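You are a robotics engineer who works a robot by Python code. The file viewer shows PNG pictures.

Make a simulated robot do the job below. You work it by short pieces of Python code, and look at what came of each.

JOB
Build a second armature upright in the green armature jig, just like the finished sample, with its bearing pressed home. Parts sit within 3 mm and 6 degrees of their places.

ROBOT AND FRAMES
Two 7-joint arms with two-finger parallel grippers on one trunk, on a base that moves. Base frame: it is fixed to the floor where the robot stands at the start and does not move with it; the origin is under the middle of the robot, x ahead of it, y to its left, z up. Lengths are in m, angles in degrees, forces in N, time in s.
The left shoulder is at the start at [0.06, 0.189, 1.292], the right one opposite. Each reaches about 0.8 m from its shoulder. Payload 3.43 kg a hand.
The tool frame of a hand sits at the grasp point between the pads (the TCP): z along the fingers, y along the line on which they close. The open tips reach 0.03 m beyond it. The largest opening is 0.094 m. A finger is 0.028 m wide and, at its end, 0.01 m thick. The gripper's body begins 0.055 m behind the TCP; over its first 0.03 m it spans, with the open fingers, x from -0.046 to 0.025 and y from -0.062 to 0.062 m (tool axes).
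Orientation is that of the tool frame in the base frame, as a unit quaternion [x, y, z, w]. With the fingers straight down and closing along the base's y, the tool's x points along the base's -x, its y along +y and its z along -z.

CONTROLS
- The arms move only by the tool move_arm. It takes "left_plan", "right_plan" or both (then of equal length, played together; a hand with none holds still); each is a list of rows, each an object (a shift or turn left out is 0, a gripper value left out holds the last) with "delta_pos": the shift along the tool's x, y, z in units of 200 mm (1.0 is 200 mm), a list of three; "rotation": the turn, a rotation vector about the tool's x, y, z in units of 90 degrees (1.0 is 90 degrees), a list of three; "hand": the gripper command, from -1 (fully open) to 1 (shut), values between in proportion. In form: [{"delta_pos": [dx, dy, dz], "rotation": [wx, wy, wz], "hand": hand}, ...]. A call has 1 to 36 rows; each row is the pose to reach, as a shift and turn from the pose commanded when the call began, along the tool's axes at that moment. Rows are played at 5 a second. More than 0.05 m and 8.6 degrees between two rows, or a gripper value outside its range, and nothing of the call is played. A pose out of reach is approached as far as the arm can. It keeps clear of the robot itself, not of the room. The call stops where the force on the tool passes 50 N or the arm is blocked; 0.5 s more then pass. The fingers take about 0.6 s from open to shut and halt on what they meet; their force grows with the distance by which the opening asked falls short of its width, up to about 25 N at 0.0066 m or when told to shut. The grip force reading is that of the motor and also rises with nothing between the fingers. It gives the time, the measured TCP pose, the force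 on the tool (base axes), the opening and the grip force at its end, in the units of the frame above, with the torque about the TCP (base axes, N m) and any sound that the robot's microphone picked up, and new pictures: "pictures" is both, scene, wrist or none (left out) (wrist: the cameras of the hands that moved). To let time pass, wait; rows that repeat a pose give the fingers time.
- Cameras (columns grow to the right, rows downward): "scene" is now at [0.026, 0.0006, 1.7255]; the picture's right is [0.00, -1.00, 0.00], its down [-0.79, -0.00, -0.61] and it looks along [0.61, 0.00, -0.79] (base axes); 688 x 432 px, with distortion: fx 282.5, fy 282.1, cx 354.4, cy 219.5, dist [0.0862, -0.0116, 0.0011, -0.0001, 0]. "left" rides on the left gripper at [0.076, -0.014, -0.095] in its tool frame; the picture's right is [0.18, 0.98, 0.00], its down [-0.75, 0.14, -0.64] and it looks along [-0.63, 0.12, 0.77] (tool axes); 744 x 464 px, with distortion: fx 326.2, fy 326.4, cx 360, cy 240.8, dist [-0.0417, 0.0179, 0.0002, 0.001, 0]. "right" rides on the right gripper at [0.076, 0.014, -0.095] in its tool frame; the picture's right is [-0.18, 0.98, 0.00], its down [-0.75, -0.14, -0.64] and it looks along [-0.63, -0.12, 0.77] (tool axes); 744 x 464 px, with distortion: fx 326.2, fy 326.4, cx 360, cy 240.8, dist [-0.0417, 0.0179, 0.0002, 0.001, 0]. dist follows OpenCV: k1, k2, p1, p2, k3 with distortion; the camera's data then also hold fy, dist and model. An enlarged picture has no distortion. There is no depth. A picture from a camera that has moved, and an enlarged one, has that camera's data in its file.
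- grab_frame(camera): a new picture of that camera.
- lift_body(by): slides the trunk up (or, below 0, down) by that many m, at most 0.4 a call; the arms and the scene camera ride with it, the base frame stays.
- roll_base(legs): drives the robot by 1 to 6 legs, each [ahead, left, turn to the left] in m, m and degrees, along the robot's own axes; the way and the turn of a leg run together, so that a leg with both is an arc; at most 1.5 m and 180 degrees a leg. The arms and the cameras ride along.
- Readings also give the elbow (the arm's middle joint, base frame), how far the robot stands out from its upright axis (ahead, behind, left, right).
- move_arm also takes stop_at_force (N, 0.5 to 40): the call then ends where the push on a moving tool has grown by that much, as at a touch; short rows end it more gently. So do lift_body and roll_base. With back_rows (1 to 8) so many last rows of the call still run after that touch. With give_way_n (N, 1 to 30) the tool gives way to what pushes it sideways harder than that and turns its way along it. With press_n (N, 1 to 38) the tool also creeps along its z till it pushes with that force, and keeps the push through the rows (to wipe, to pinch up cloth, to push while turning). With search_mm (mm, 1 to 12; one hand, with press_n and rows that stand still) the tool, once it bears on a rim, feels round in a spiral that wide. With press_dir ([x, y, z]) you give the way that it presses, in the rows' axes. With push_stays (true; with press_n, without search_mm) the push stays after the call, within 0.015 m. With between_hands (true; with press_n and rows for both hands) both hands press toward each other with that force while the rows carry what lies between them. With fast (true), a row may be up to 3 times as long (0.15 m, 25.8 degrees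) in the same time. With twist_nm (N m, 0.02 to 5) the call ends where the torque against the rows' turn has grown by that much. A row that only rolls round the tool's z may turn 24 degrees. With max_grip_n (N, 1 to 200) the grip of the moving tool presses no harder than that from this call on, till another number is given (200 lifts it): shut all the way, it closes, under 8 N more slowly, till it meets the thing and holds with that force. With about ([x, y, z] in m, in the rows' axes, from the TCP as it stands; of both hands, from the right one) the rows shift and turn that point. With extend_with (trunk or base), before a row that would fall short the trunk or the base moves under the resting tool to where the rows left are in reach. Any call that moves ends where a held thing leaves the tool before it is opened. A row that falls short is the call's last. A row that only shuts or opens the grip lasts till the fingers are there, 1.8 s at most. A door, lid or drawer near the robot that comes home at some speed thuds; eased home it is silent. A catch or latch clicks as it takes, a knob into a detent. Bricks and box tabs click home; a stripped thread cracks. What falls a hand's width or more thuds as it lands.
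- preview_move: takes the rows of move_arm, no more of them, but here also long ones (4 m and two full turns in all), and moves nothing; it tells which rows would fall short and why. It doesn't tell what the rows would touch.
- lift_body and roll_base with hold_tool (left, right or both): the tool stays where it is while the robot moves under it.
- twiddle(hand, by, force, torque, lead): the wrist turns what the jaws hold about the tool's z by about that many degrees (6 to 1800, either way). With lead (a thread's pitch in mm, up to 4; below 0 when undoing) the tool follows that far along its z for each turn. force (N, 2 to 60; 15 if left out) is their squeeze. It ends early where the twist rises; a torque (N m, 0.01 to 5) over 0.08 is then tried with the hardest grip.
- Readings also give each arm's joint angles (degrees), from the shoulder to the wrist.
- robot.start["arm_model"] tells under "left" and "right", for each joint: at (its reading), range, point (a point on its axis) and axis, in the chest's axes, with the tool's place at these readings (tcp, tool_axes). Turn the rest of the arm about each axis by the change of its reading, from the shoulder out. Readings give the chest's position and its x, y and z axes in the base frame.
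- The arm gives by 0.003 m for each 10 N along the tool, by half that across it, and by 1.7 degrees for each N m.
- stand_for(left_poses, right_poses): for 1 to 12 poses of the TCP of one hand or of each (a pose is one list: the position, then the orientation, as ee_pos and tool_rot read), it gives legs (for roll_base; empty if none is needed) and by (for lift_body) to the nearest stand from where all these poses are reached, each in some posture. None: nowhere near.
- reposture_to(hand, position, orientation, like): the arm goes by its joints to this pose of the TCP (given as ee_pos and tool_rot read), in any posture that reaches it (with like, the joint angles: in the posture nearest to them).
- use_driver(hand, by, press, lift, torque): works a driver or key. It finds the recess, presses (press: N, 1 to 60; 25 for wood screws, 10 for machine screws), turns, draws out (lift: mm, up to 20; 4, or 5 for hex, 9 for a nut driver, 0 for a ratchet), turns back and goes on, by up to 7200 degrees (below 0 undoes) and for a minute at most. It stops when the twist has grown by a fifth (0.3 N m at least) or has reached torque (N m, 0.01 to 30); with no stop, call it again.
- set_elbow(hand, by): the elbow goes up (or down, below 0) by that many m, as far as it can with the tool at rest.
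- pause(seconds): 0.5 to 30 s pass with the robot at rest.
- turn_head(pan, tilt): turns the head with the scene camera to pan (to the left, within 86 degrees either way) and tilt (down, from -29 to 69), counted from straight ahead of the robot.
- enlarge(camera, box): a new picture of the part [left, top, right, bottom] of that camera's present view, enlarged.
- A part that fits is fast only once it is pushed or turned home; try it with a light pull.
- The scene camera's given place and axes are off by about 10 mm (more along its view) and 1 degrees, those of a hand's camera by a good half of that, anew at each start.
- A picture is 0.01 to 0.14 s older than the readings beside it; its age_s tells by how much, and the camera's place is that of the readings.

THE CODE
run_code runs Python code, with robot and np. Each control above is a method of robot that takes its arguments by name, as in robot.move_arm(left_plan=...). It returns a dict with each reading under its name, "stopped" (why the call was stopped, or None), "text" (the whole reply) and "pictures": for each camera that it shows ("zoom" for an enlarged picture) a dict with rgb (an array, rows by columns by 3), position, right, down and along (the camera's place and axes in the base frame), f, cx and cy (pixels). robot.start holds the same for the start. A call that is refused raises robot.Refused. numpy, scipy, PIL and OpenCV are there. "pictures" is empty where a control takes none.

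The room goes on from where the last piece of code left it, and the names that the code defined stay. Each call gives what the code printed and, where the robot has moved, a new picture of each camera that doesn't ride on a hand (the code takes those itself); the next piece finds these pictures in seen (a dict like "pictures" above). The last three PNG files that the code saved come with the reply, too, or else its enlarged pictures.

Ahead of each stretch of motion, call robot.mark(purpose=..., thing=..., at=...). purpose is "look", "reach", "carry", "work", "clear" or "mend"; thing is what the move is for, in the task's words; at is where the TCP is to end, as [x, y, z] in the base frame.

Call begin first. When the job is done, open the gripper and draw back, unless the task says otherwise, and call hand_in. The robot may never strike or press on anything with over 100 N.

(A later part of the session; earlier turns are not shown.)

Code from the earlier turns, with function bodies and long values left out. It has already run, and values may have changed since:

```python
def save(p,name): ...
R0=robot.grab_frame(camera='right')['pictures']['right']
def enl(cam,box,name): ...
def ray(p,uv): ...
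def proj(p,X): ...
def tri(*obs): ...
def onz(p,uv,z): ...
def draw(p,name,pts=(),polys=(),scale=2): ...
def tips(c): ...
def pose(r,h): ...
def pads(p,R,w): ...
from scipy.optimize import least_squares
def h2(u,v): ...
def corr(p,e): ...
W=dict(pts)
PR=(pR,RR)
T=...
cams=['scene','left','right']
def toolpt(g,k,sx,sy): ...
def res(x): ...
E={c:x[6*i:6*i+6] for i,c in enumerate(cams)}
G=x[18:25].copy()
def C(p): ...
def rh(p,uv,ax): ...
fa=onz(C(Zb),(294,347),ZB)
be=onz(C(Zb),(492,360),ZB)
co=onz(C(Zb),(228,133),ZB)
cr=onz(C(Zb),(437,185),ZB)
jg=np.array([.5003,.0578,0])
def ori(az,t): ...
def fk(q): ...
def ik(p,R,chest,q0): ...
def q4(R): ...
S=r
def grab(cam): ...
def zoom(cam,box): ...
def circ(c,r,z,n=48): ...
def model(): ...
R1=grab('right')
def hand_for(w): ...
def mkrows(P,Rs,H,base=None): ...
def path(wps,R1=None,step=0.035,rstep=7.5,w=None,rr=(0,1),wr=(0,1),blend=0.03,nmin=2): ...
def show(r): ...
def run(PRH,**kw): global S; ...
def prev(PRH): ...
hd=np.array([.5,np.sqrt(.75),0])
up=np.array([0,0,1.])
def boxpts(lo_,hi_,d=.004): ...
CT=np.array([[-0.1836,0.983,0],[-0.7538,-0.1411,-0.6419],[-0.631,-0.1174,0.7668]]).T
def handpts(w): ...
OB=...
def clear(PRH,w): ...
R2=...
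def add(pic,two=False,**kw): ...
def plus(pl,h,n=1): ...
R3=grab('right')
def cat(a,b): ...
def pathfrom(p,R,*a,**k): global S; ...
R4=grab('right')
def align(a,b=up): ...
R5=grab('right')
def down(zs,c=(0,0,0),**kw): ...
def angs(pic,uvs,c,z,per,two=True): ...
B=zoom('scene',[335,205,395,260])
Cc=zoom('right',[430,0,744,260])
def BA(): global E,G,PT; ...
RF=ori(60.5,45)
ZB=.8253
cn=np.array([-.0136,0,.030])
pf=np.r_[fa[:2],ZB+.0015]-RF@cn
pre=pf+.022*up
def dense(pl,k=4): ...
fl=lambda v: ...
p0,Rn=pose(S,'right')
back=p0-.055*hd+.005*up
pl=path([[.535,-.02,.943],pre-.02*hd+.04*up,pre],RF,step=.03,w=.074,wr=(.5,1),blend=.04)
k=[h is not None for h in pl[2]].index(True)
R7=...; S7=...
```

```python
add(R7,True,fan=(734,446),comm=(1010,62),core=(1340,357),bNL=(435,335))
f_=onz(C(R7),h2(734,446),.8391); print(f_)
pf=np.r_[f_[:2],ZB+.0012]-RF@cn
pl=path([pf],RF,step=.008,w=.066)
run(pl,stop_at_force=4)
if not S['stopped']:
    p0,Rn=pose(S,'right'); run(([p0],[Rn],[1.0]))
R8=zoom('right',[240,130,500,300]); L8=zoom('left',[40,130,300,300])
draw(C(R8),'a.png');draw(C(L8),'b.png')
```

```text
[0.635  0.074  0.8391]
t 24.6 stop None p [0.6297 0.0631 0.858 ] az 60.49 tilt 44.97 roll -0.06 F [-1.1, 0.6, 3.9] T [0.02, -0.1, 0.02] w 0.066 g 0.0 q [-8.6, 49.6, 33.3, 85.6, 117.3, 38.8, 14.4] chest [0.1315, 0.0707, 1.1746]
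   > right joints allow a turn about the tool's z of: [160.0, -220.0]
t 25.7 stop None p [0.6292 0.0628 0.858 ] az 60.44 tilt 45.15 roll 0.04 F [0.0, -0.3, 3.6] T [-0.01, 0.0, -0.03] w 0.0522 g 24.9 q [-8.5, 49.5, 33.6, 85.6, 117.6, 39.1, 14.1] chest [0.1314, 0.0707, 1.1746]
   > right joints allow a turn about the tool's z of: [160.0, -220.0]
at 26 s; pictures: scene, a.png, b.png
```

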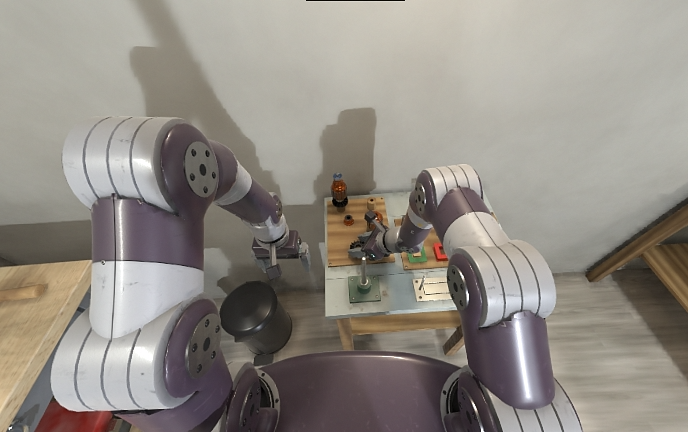

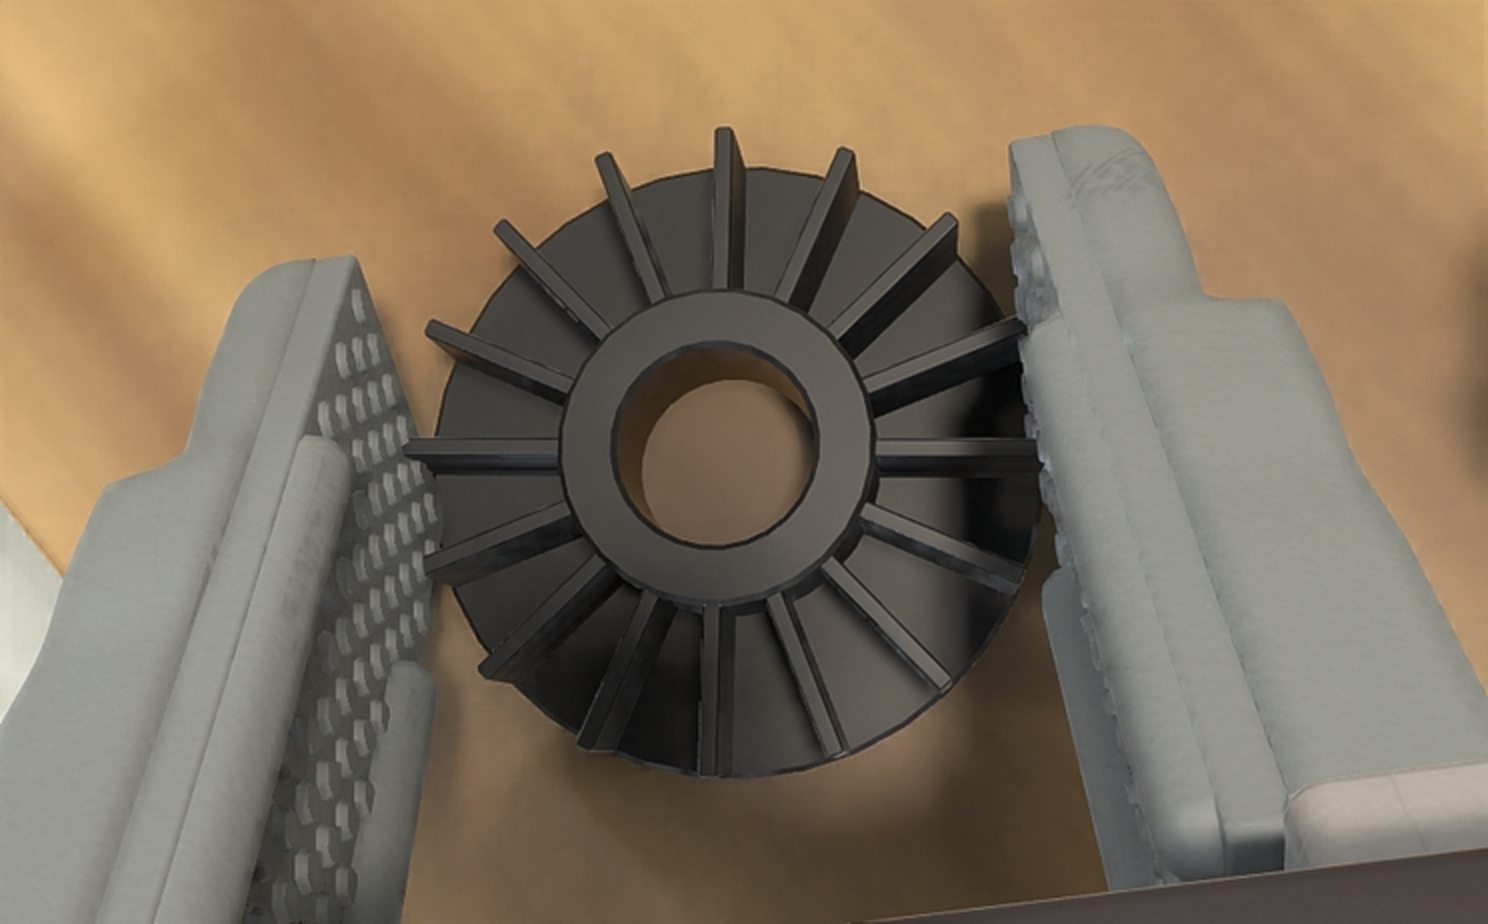

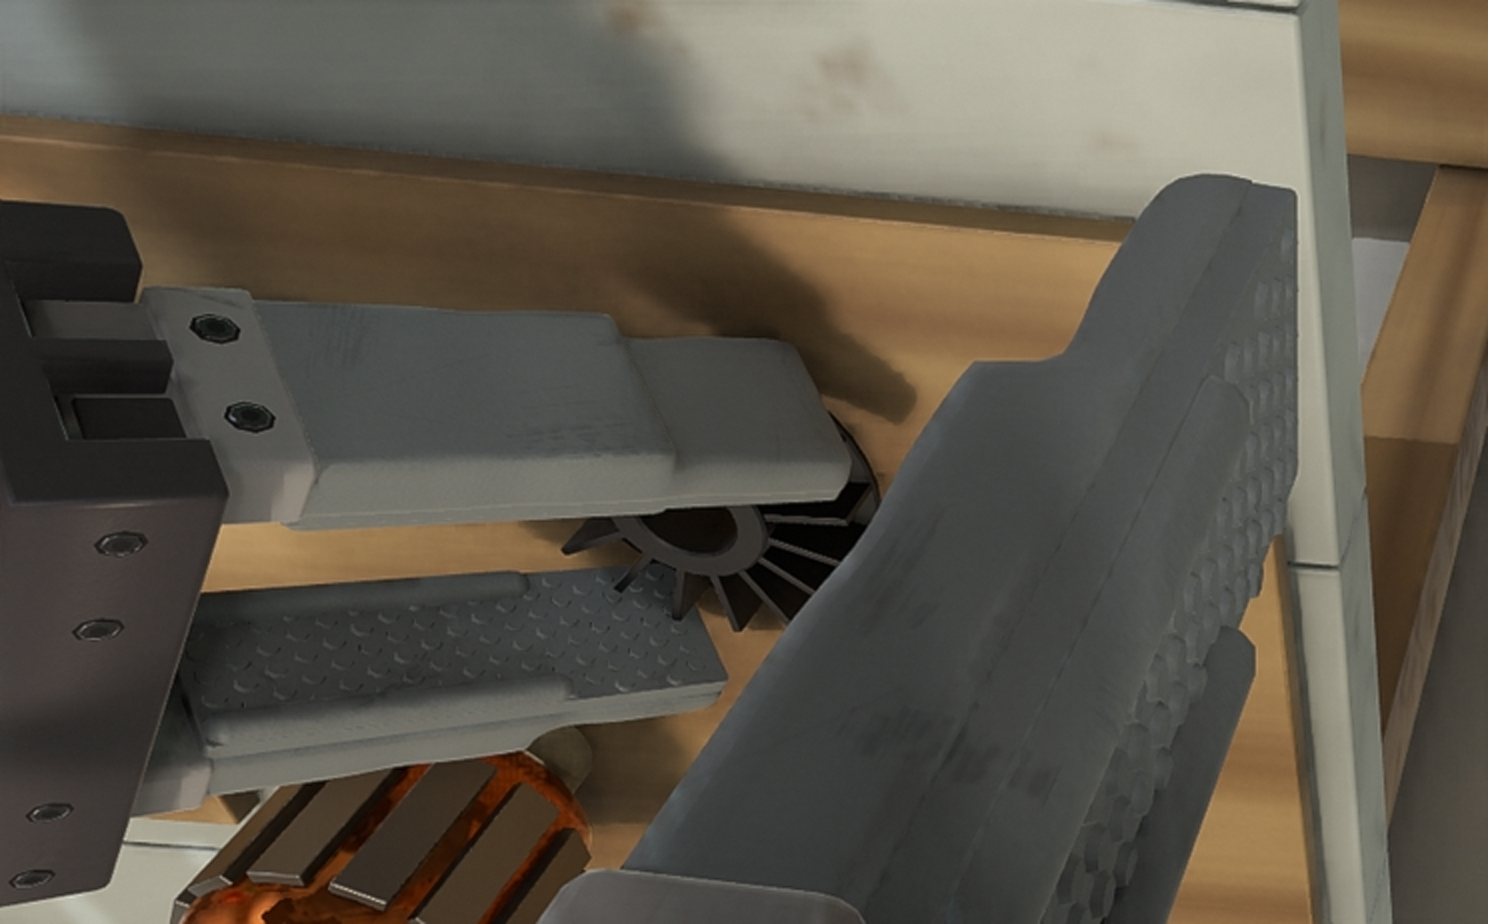

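```python
p0,Rn=pose(S,'right')
f_=onz(C(R8),h2(716,445),.8395); print(f_); fT=Rn.T@(f_-p0); print(fT)
st=onz(C(S7),h2(581.5,421),1.0); print(st)
end=np.r_[st[:2],1.0+.0135+.010]-Rn@fT
del OB['fan']
pl=path([p0+.03*up,[p0[0]-.035,p0[1]-.005,end[2]+.014],end+.012*up,end],Rn,step=.032,blend=.05)
if clear(dense((pl[0][1:],pl[1][1:])),.053)>.006:
    robot.mark(purpose='carry',thing='fan',at=fl(end-.14*up)); run(pl)
    R9=zoom('right',[240,130,500,300]); S9=zoom('scene',[325,235,425,305])
    draw(C(R9),'a.png',polys=[circ(st,.004,1.0)]);draw(C(S9),'b.png')
```

```text
[0.6369 0.0733 0.8395]
[-0.004   0.0015  0.0222]
[0.5014 0.058  1.    ]
{('core', 'fing'): 29.1, ('shaft', 'fing'): 21.0}
t 28.5 stop None p [0.4956 0.0455 1.042 ] az 60.52 tilt 45.02 roll -0.16 F [-0.2, -0.1, -0.6] T [0.01, 0.02, -0.02] w 0.0522 g 25.2 q [-9.5, 3.8, 33.2, 128.6, 114.9, 37.4, 18.7] chest [0.1323, 0.0693, 1.1756]
   > right joints allow a turn about the tool's z of: [160.0, -210.0]
at 29 s; pictures: scene, a.png, b.png
```

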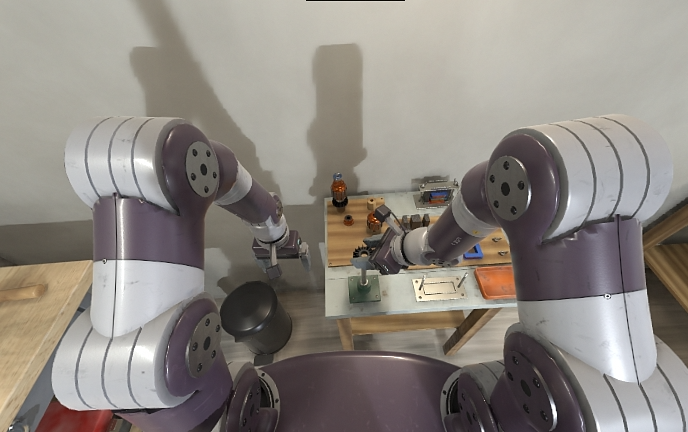

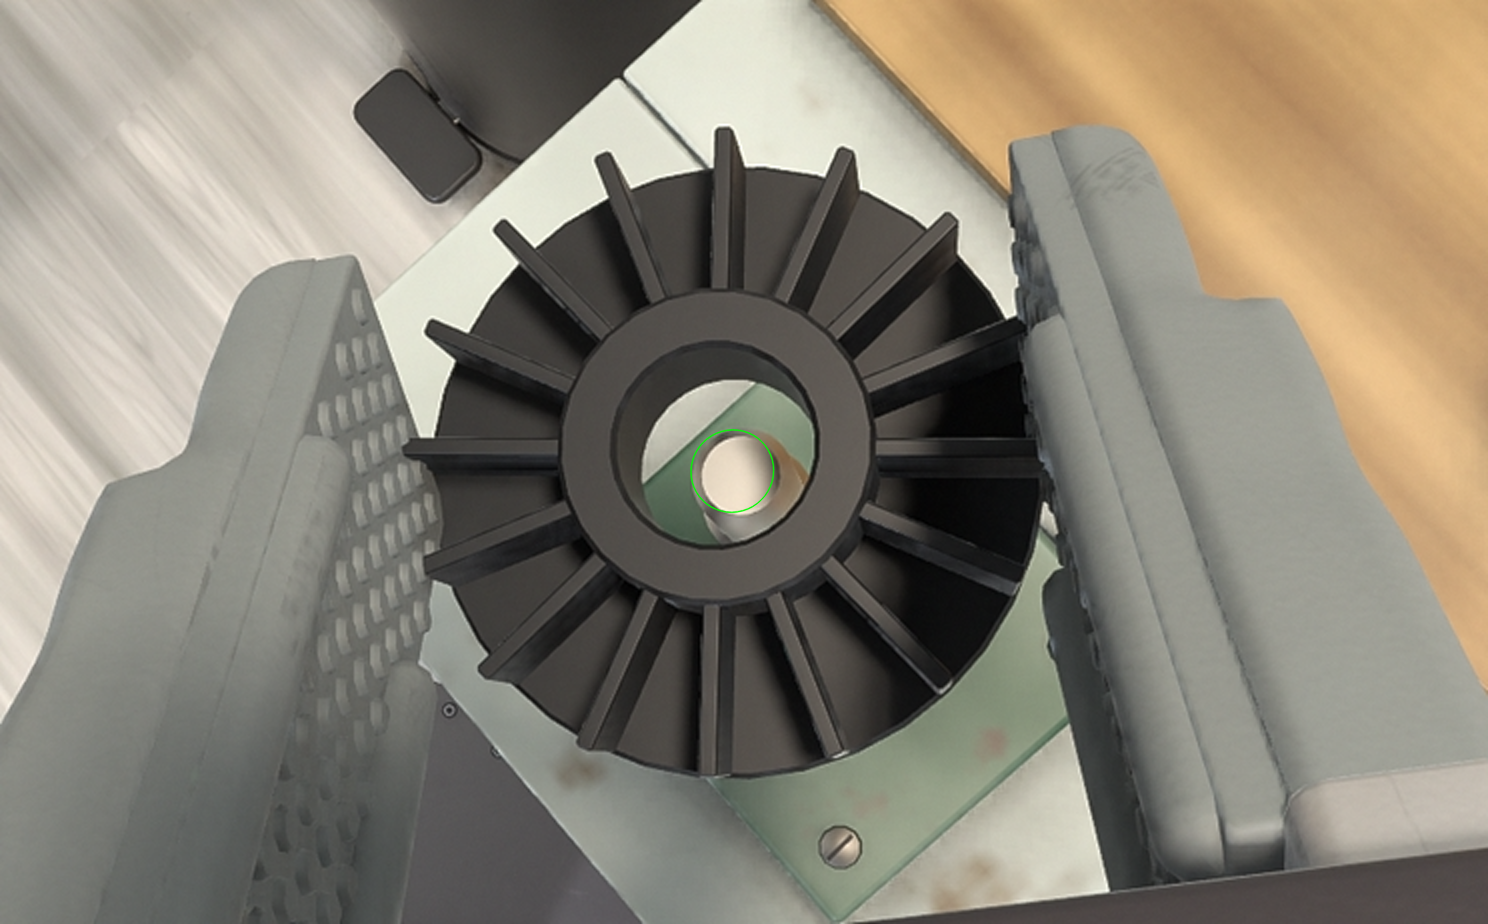

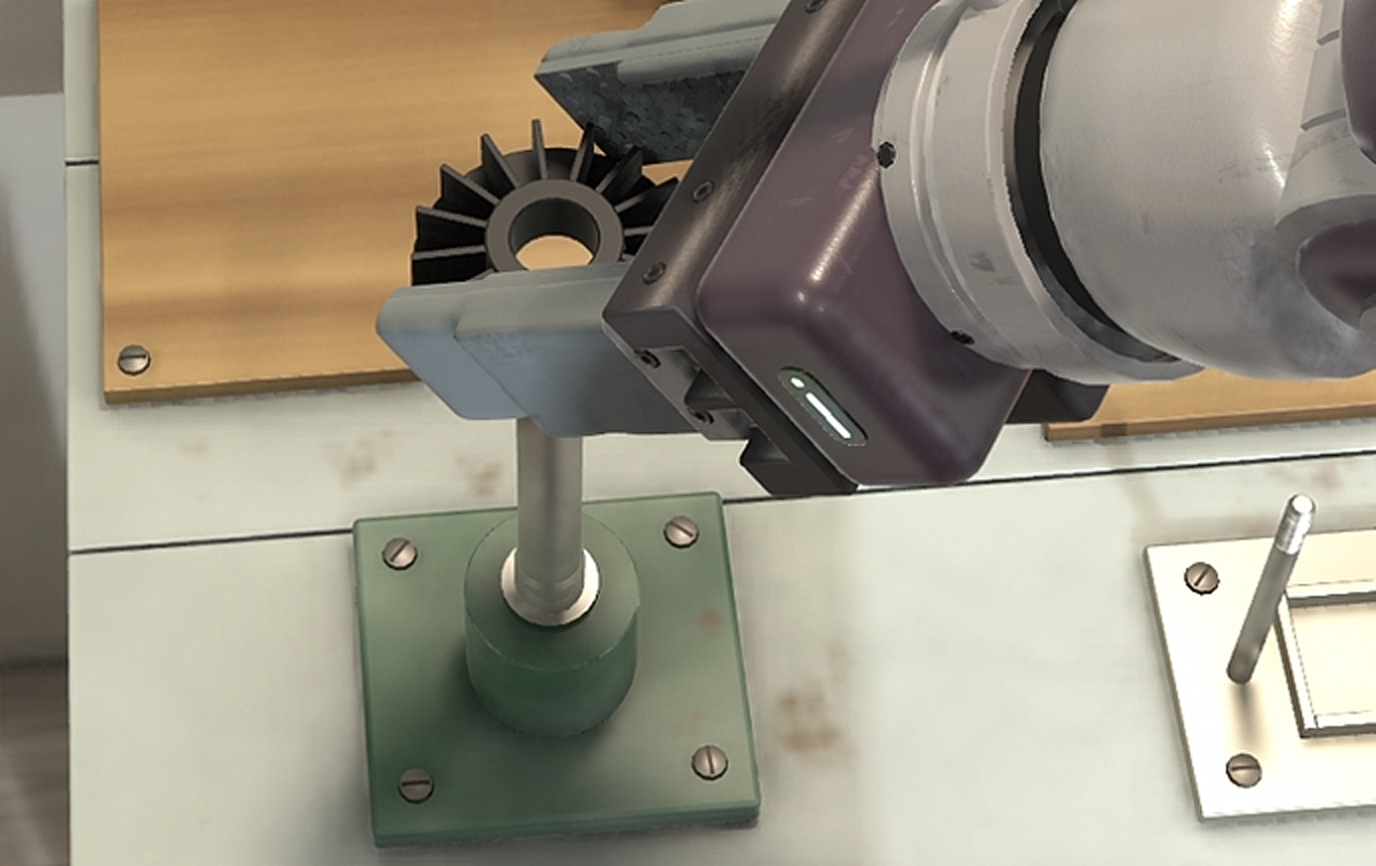

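```python
p0,Rn=pose(S,'right'); fw=p0+Rn@fT; s_=onz(C(R9),h2(736,473),1.0); c=np.r_[(s_-fw)[:2],0]; print(fw,s_,c)
D=fw[2]-.0135-.871
zs=list(np.r_[.003,np.arange(.008,D-.004,.005),D-.002,D,D+.002,D+.004])
down(zs,c=c+[0,-.0002,0],stop_at_force=5)
print('fan top',pose(S,'right')[0]+pose(S,'right')[1]@fT)
R10=grab('right'); L10=zoom('left',[0,0,200,160]); S10=zoom('scene',[325,245,425,315])
draw(C(R10),'a.png',scale=1);draw(C(L10),'b.png',scale=1);draw(C(S10),'c.png',scale=1)
```

```text
[0.5032 0.056  1.0235] [0.5016 0.0576 1.    ] [-0.0016  0.0016  0.    ]
t 34.6 stop stopped in row 28 (right hand): the force on the tool changed by as much as was asked; the commanded pose now lies on the row's line, as far along as the tool got p [0.4935 0.0484 0.9156] az 60.46 tilt 45.06 roll -0.01 F [1.5, -0.7, 0.5] T [-0.02, -0.06, -0.06] w 0.0522 g 25.0 q [-9.8, 21.2, 53.7, 109.6, 132.6, 48.0, -4.7] chest [0.1322, 0.0693, 1.1756]
   > right joints allow a turn about the tool's z of: [180.0, -190.0]
   > stopped in row 28 (right hand): the force on the tool changed by as much as was asked; the commanded pose now lies on the row's line, as far along as the tool got
moved [  -2.1    2.9 -126.4]
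fan top [0.5012 0.0589 0.8971]
at 35 s; pictures: scene, a.png, b.png, c.png
```

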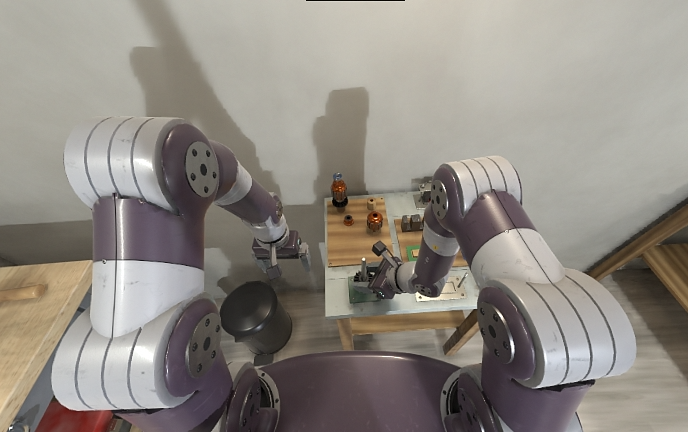

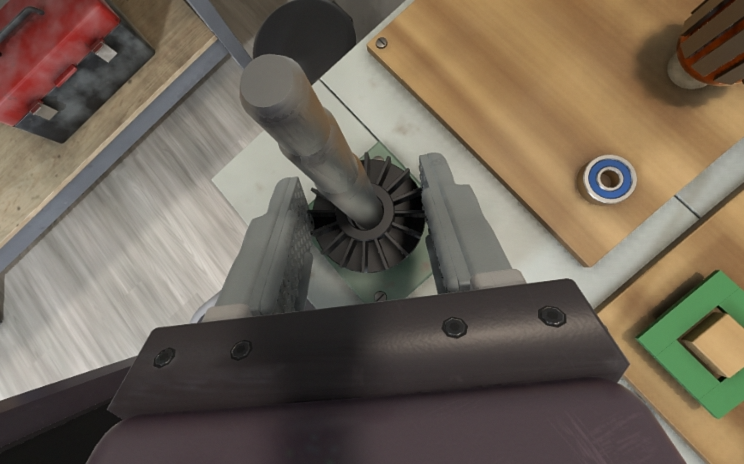

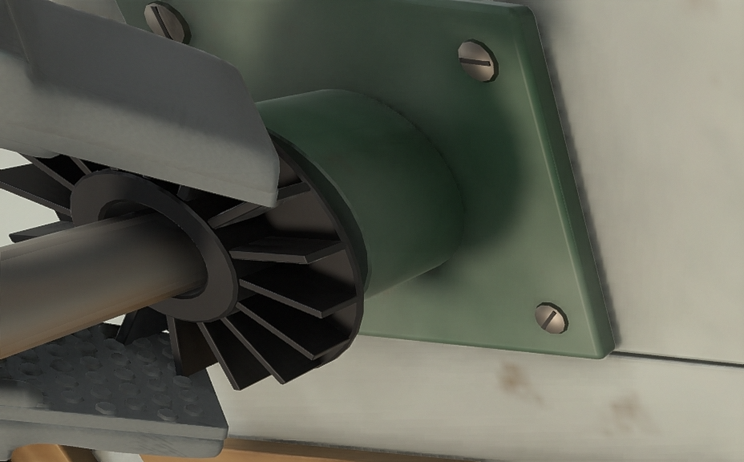

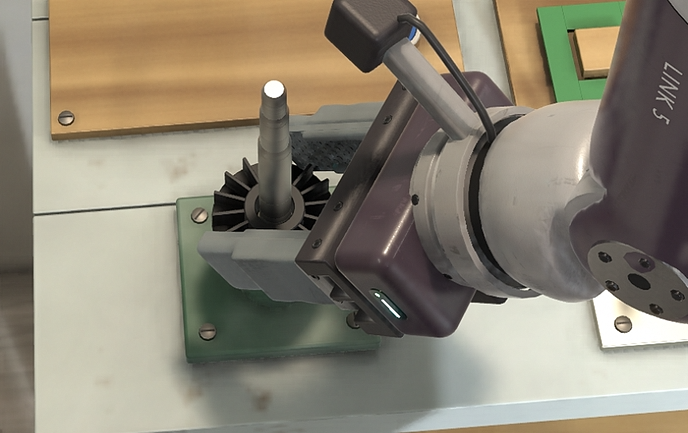

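```python
R10=zoom('right',[310,170,430,250]); S10=zoom('scene',[342,262,388,305])
fw=pose(S,'right')[0]+pose(S,'right')[1]@fT
draw(C(R10),'a.png');draw(C(S10),'b.png',polys=[circ(jg,.008,.897)]+[circ(PT[k],.004,PT[k][2]) for k in('jFL','jNL')]); draw(C(L10),'c.png',polys=[circ(jg,.008,.897),circ(jg,.0125,.897)]+[circ(PT[k],.004,PT[k][2]) for k in('jFL','jNL')])
print(robot.pause(seconds=0.5)['right_wrist_force']) if False else None
```

```text
at 35 s; pictures: a.png, b.png, c.png
```

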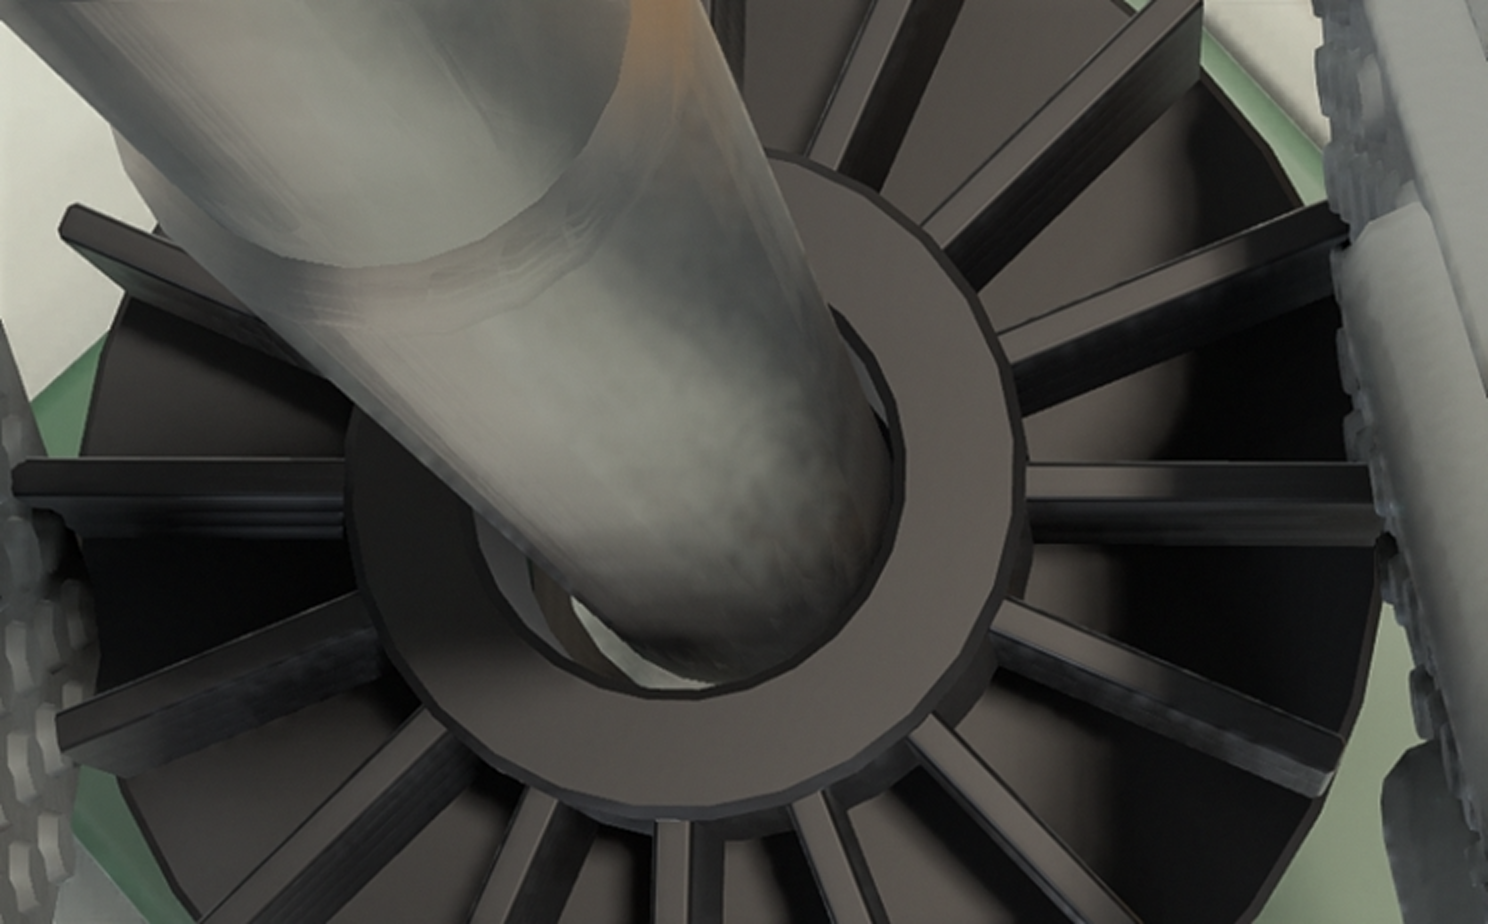

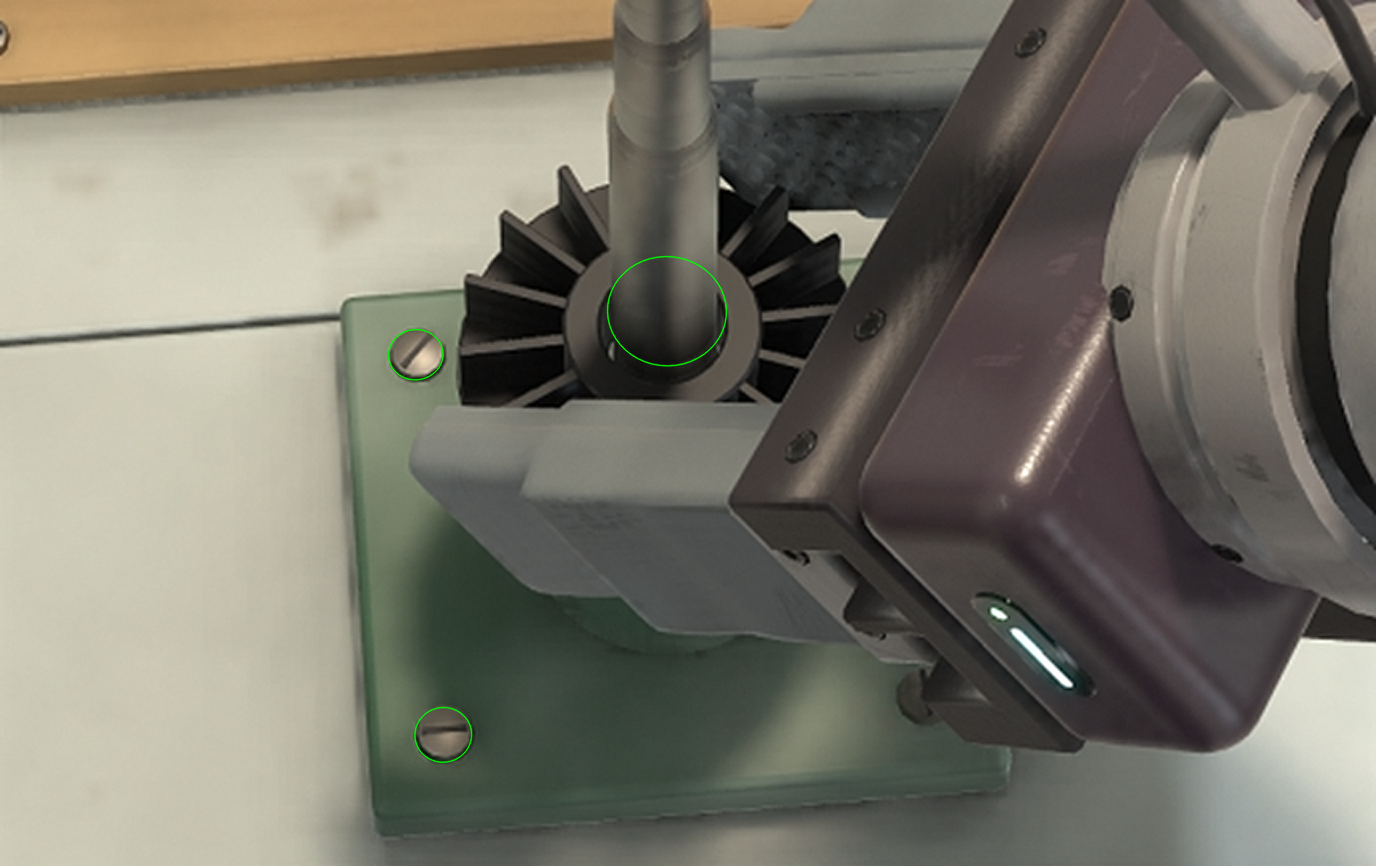

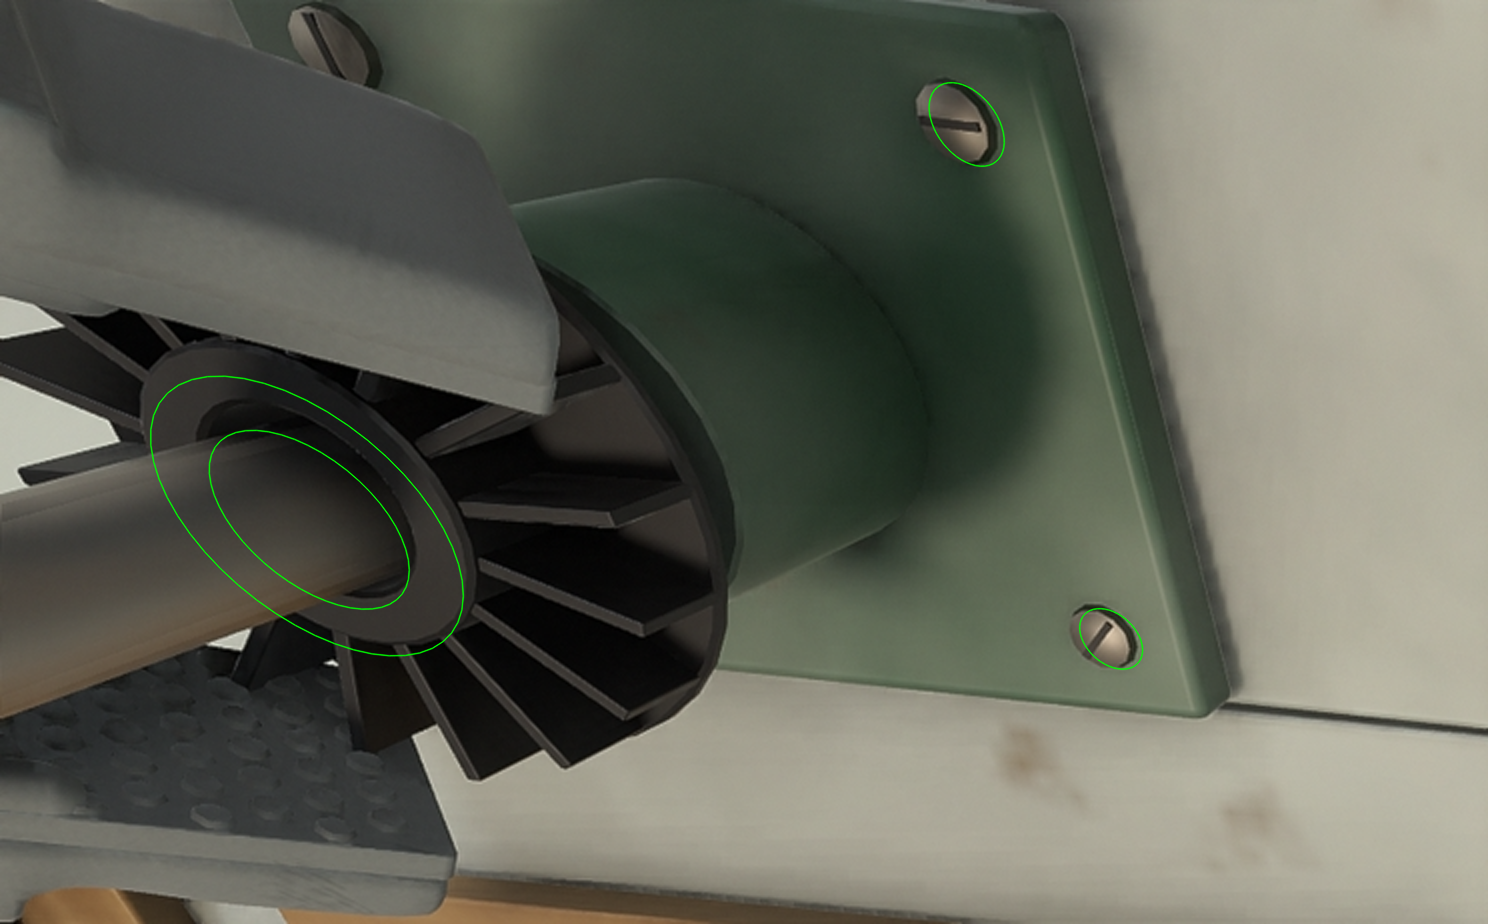

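```python
for p in (R0,R1,R2,R3,R4,R5,R7,R8,R9,R10):
    P_=p.get('P',PR); print(P_[1].T@(p['position']-P_[0]), P_[1].T@p['along'], P_[1].T@p['right'])
down([0,.002,.005,.008,.011,.013,.015,.017],c=[.0016,-.0004,0],stop_at_force=6)
print('fan top',pose(S,'right')[0]+pose(S,'right')[1]@fT)
L10=zoom('left',[0,0,200,160]); draw(C(L10),'c.png',polys=[circ(jg,.008,.8845),circ(jg,.013,.8845)]+[circ(PT[k],.004,PT[k][2]) for k in('jFL','jNL')])
```

```text
[ 0.0758  0.0136 -0.0946] [-0.631  -0.1189  0.7666] [-0.1836  0.983   0.0014]
[ 0.0763  0.014  -0.0943] [-0.6291 -0.1208  0.7679] [-0.1841  0.9829  0.0039]
[ 0.0761  0.0143 -0.094 ] [-0.6304 -0.1177  0.7673] [-0.1829  0.9831  0.0005]
[ 0.0759  0.0154 -0.0944] [-0.6318 -0.1203  0.7657] [-0.1846  0.9828  0.002 ]
[ 0.0762  0.0142 -0.0944] [-0.6297 -0.1171  0.768 ] [-0.1826  0.9832  0.0003]
[ 0.0754  0.014  -0.0948] [-0.6314 -0.1185  0.7663] [-0.1858  0.9826 -0.0012]
[ 0.0765  0.0153 -0.095 ] [-0.6317 -0.1199  0.7659] [-0.182   0.9834  0.0038]
[ 0.0779  0.0152 -0.0961] [-0.6306 -0.1182  0.767 ] [-0.1849  0.9828 -0.0005]
[ 0.0753  0.0132 -0.094 ] [-0.63   -0.1167  0.7677] [-0.1831  0.9831 -0.0009]
[ 0.073   0.0147 -0.0958] [-0.6314 -0.1178  0.7665] [-0.1849  0.9827 -0.0012]
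t 36.7 stop stopped in row 8 (right hand): the force on the tool changed by as much as was asked; the commanded pose now lies on the row's line, as far along as the tool got p [0.4942 0.0473 0.9022] az 60.46 tilt 45.06 roll -0.01 F [1.8, -0.2, -0.1] T [-0.04, -0.03, -0.03] w 0.0522 g 24.7 q [-9.8, 23.4, 54.7, 107.4, 133.2, 48.7, -5.7] chest [0.1323, 0.0693, 1.1756]
   > right joints allow a turn about the tool's z of: [180.0, -190.0]
   > stopped in row 8 (right hand): the force on the tool changed by as much as was asked; the commanded pose now lies on the row's line, as far along as the tool got
moved [  0.7  -1.1 -13.4]
fan top [0.5019 0.0578 0.8837]
at 37 s; pictures: scene, c.png
```

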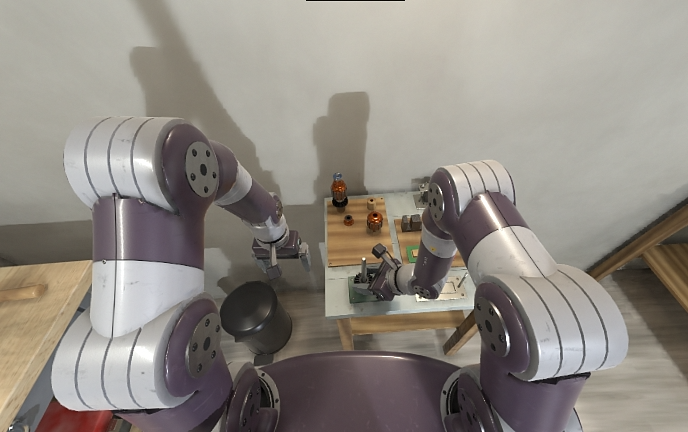

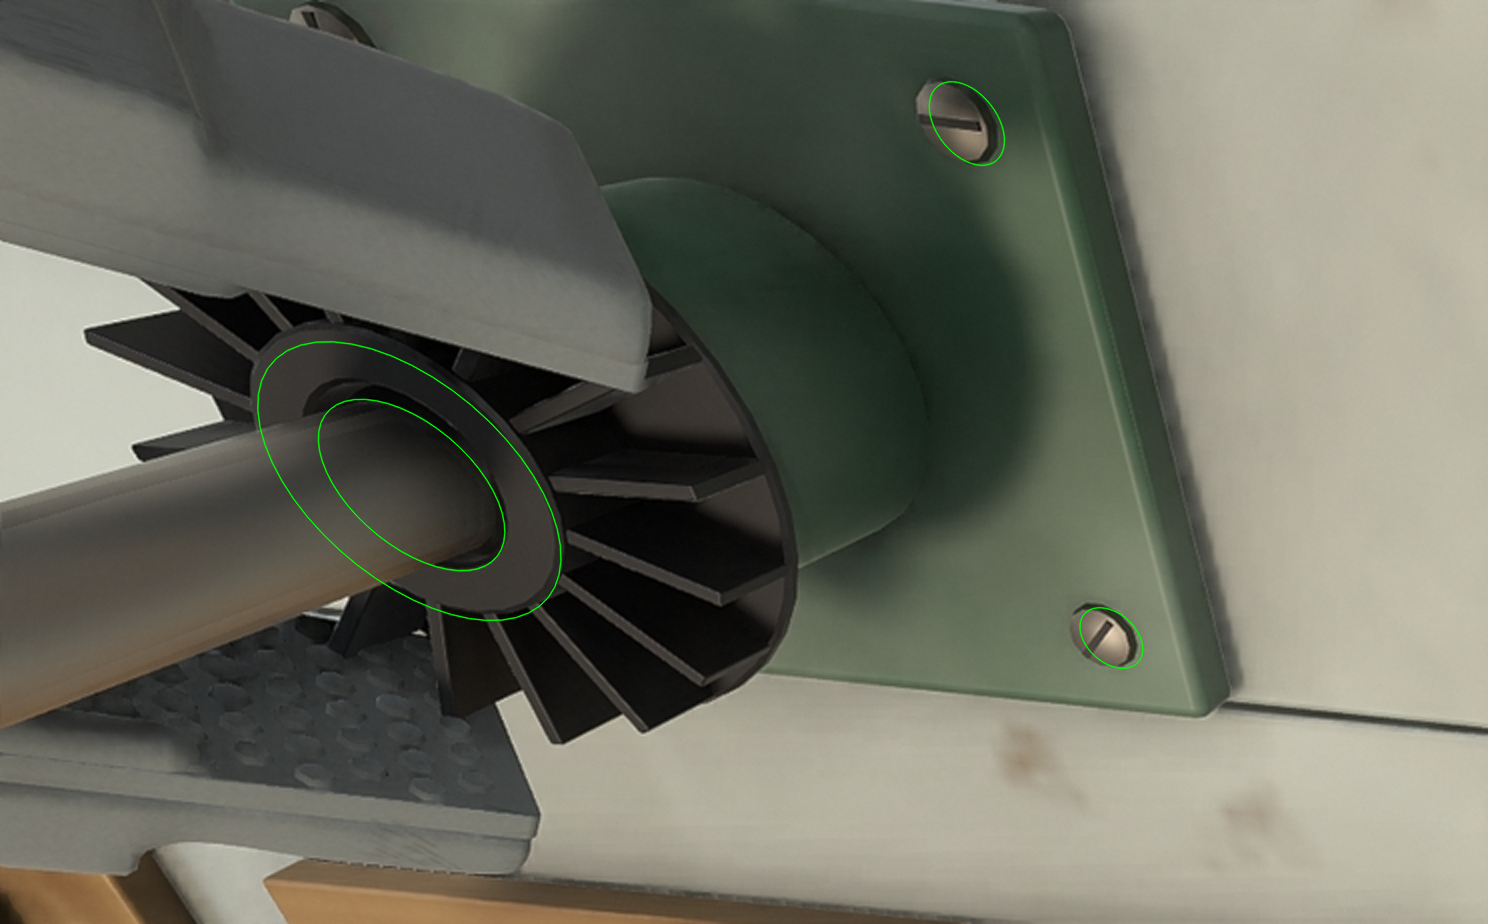

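```python
MP=np.array([.076,.0142,-.0947])
def rig(p):
    q=dict(p); P_=p['P']; q['position']=P_[0]+P_[1]@MP; q['right'],q['down'],q['along']=(P_[1]@CT).T; return C(q)
OB['fan']=[(jg,.028,.87,.885)]
RC=ori(64.3,45); hc=np.array([np.cos(np.radians(64.3)),np.sin(np.radians(64.3)),0])
cr[:2]=[.7151,.0173]; gC=np.array([-.002,0,.023]); pc=np.r_[cr[:2],.871]-RC@gC
p0,Rn=pose(S,'right'); back=p0-.055*hd+.04*up
pl=cat((np.array([p0]),[Rn],[hand_for(.072)]),path([back],Rn,step=.025))
pl2=pathfrom(back,Rn,[[.53,-.04,.945],pc-.055*hc+.035*up,pc],RC,step=.032,blend=.04)
if min(clear(dense(pl),.072),clear(dense(pl2),.072))>.007:
    robot.mark(purpose='clear',thing='fan',at=fl(back)); run(pl)
    robot.mark(purpose='reach',thing='wound core',at=fl(pc)); run(pl2)
    R11=grab('right'); S11=zoom('scene',[325,195,445,305])
    cs=[circ(cr,.0075,.9001),circ(jg,.004,1.0),circ(jg,.013,.8845)]
    draw(rig(R11),'a.png',polys=cs[:1]);draw(C(S11),'b.png',polys=cs)
```

```text
{('jig', 'fing'): 14.8, ('shaft', 'fing'): 27.4, ('fan', 'fing'): 6.5, ('shaft', 'body'): 26.7, ('shaft', 'cam'): 21.9}
{('ecore', 'fing'): 24.0, ('core', 'fing'): 9.3, ('ecore', 'body'): 25.0}
at 37 s; pictures: none, as the robot has not moved
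```

```python
robot.mark(purpose='clear',thing='fan',at=fl(back)); run(pl)
robot.mark(purpose='reach',thing='wound core',at=fl(pc)); run(pl2)
R11=grab('right'); S11=zoom('scene',[325,195,445,305])
cs=[circ(cr,.0075,.9001),circ(jg,.004,1.0),circ(jg,.013,.8845)]
draw(rig(R11),'a.png',polys=cs[:1]);draw(C(S11),'b.png',polys=cs); print(pc)
```

```text
t 38.2 stop None p [0.4665 0.0002 0.9435] az 60.46 tilt 45.06 roll -0.01 F [0.0, -0.1, -0.2] T [-0.02, -0.03, -0.01] w 0.0716 g 0.0 q [2.1, 13.6, 53.1, 119.1, 122.3, 48.0, -7.0] chest [0.1321, 0.0692, 1.1756]
   > right joints allow a turn about the tool's z of: [190.0, -190.0]
t 40.7 stop None p [0.7093 0.0052 0.8875] az 64.40 tilt 45.08 roll -0.10 F [0.5, -0.2, 0.2] T [0.02, 0.0, -0.02] w 0.0716 g 0.0 q [0.9, 58.2, 20.5, 73.5, 84.1, 40.3, 40.8] chest [0.1317, 0.0693, 1.1759]
   > right joints allow a turn about the tool's z of: [130.0, -240.0]
[0.7087 0.0039 0.8887]
at 41 s; pictures: scene, a.png, b.png
```

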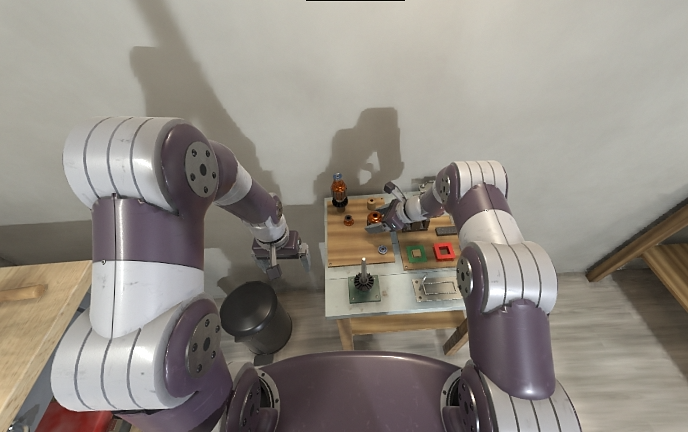

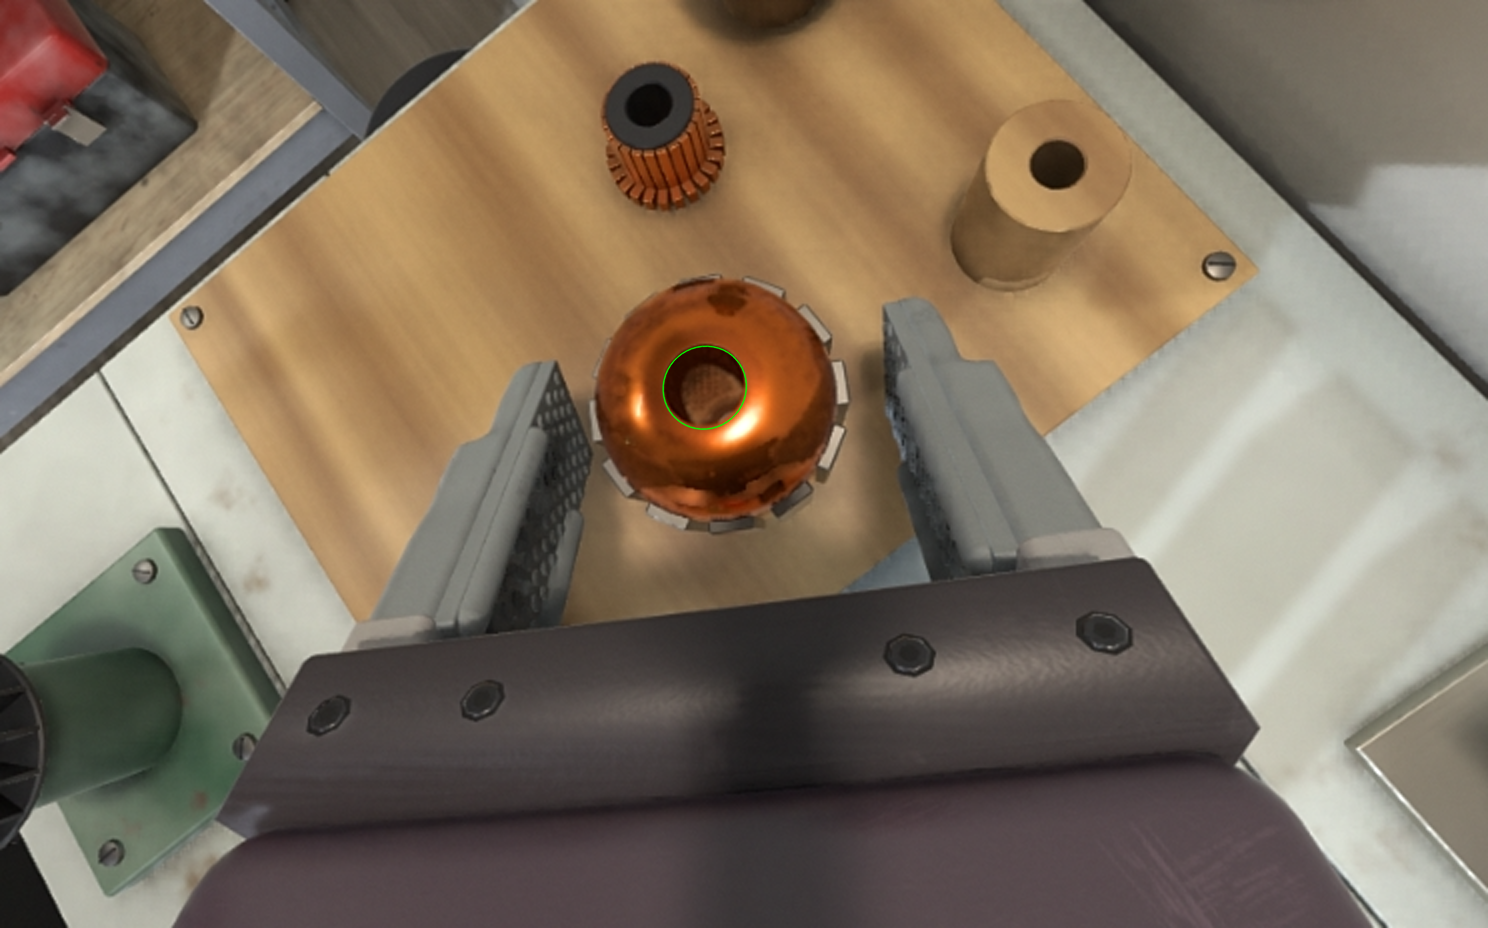

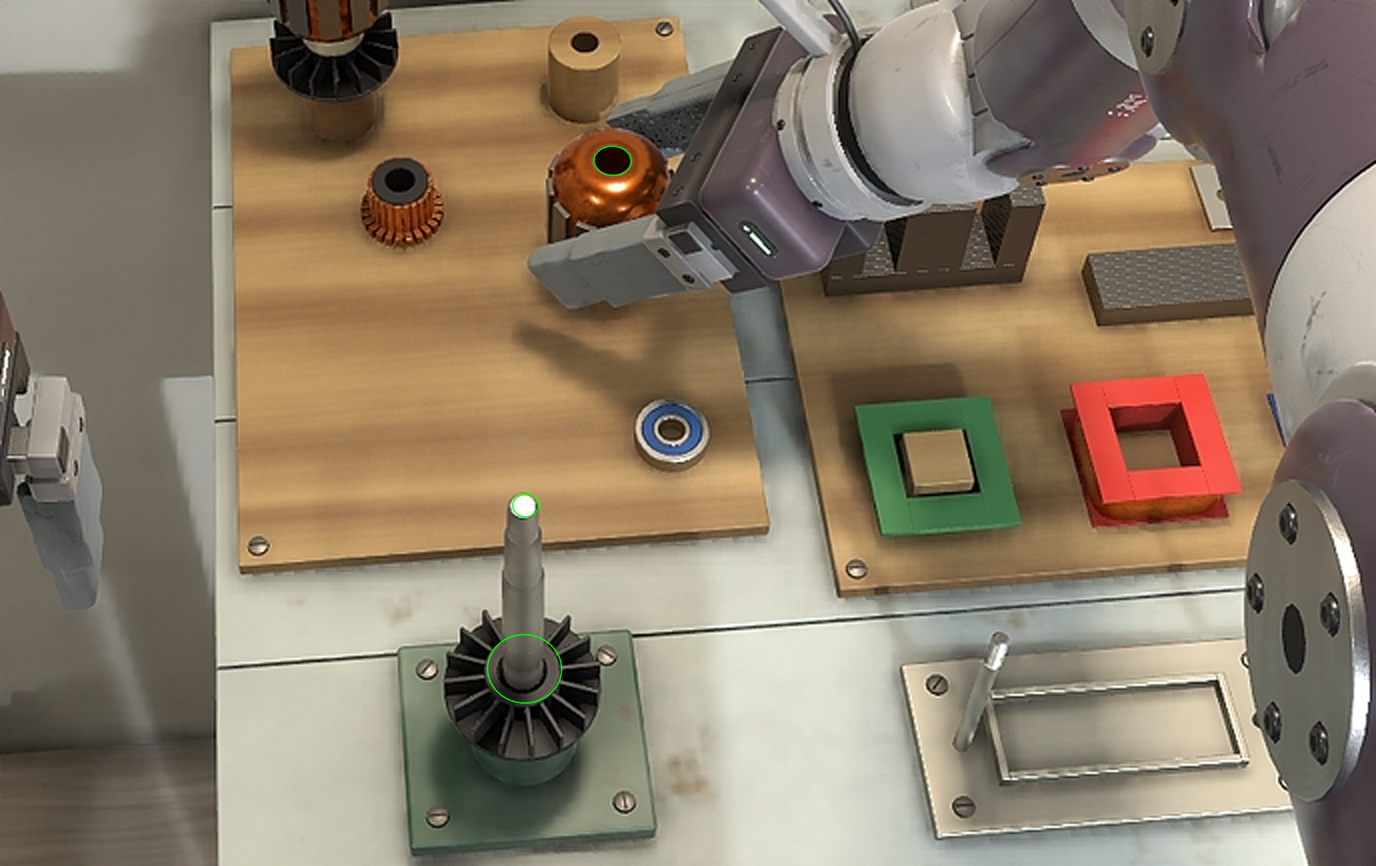

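```python
R11a=zoom('right',[270,125,450,275])
p0,Rn=pose(S,'right'); c_=onz(rig(R11),h2(705,387),.9001); print(c_, Rn.T@(np.r_[c_[:2],.871]-p0))
pc=np.r_[c_[:2],.871]-Rn@gC; pc[2]=p0[2]
run(([pc,pc],[Rn,Rn],[hand_for(.06),1.0]))
R12=zoom('right',[270,125,450,275]); draw(rig(R11a),'a.png',scale=1); draw(rig(R12),'b.png')
```

```text
[0.7153 0.0172 0.9001] [-0.0022  0.0003  0.0211]
t 41.7 stop None p [0.7096 0.004  0.8872] az 64.28 tilt 45.19 roll -0.08 F [-0.2, 2.9, 0.5] T [0.06, -0.06, 0.05] w 0.0512 g 25.2 q [1.2, 58.4, 20.4, 73.4, 83.8, 40.7, 40.9] chest [0.1315, 0.0696, 1.1759]
   > right joints allow a turn about the tool's z of: [130.0, -240.0]
at 42 s; pictures: scene, a.png, b.png
```

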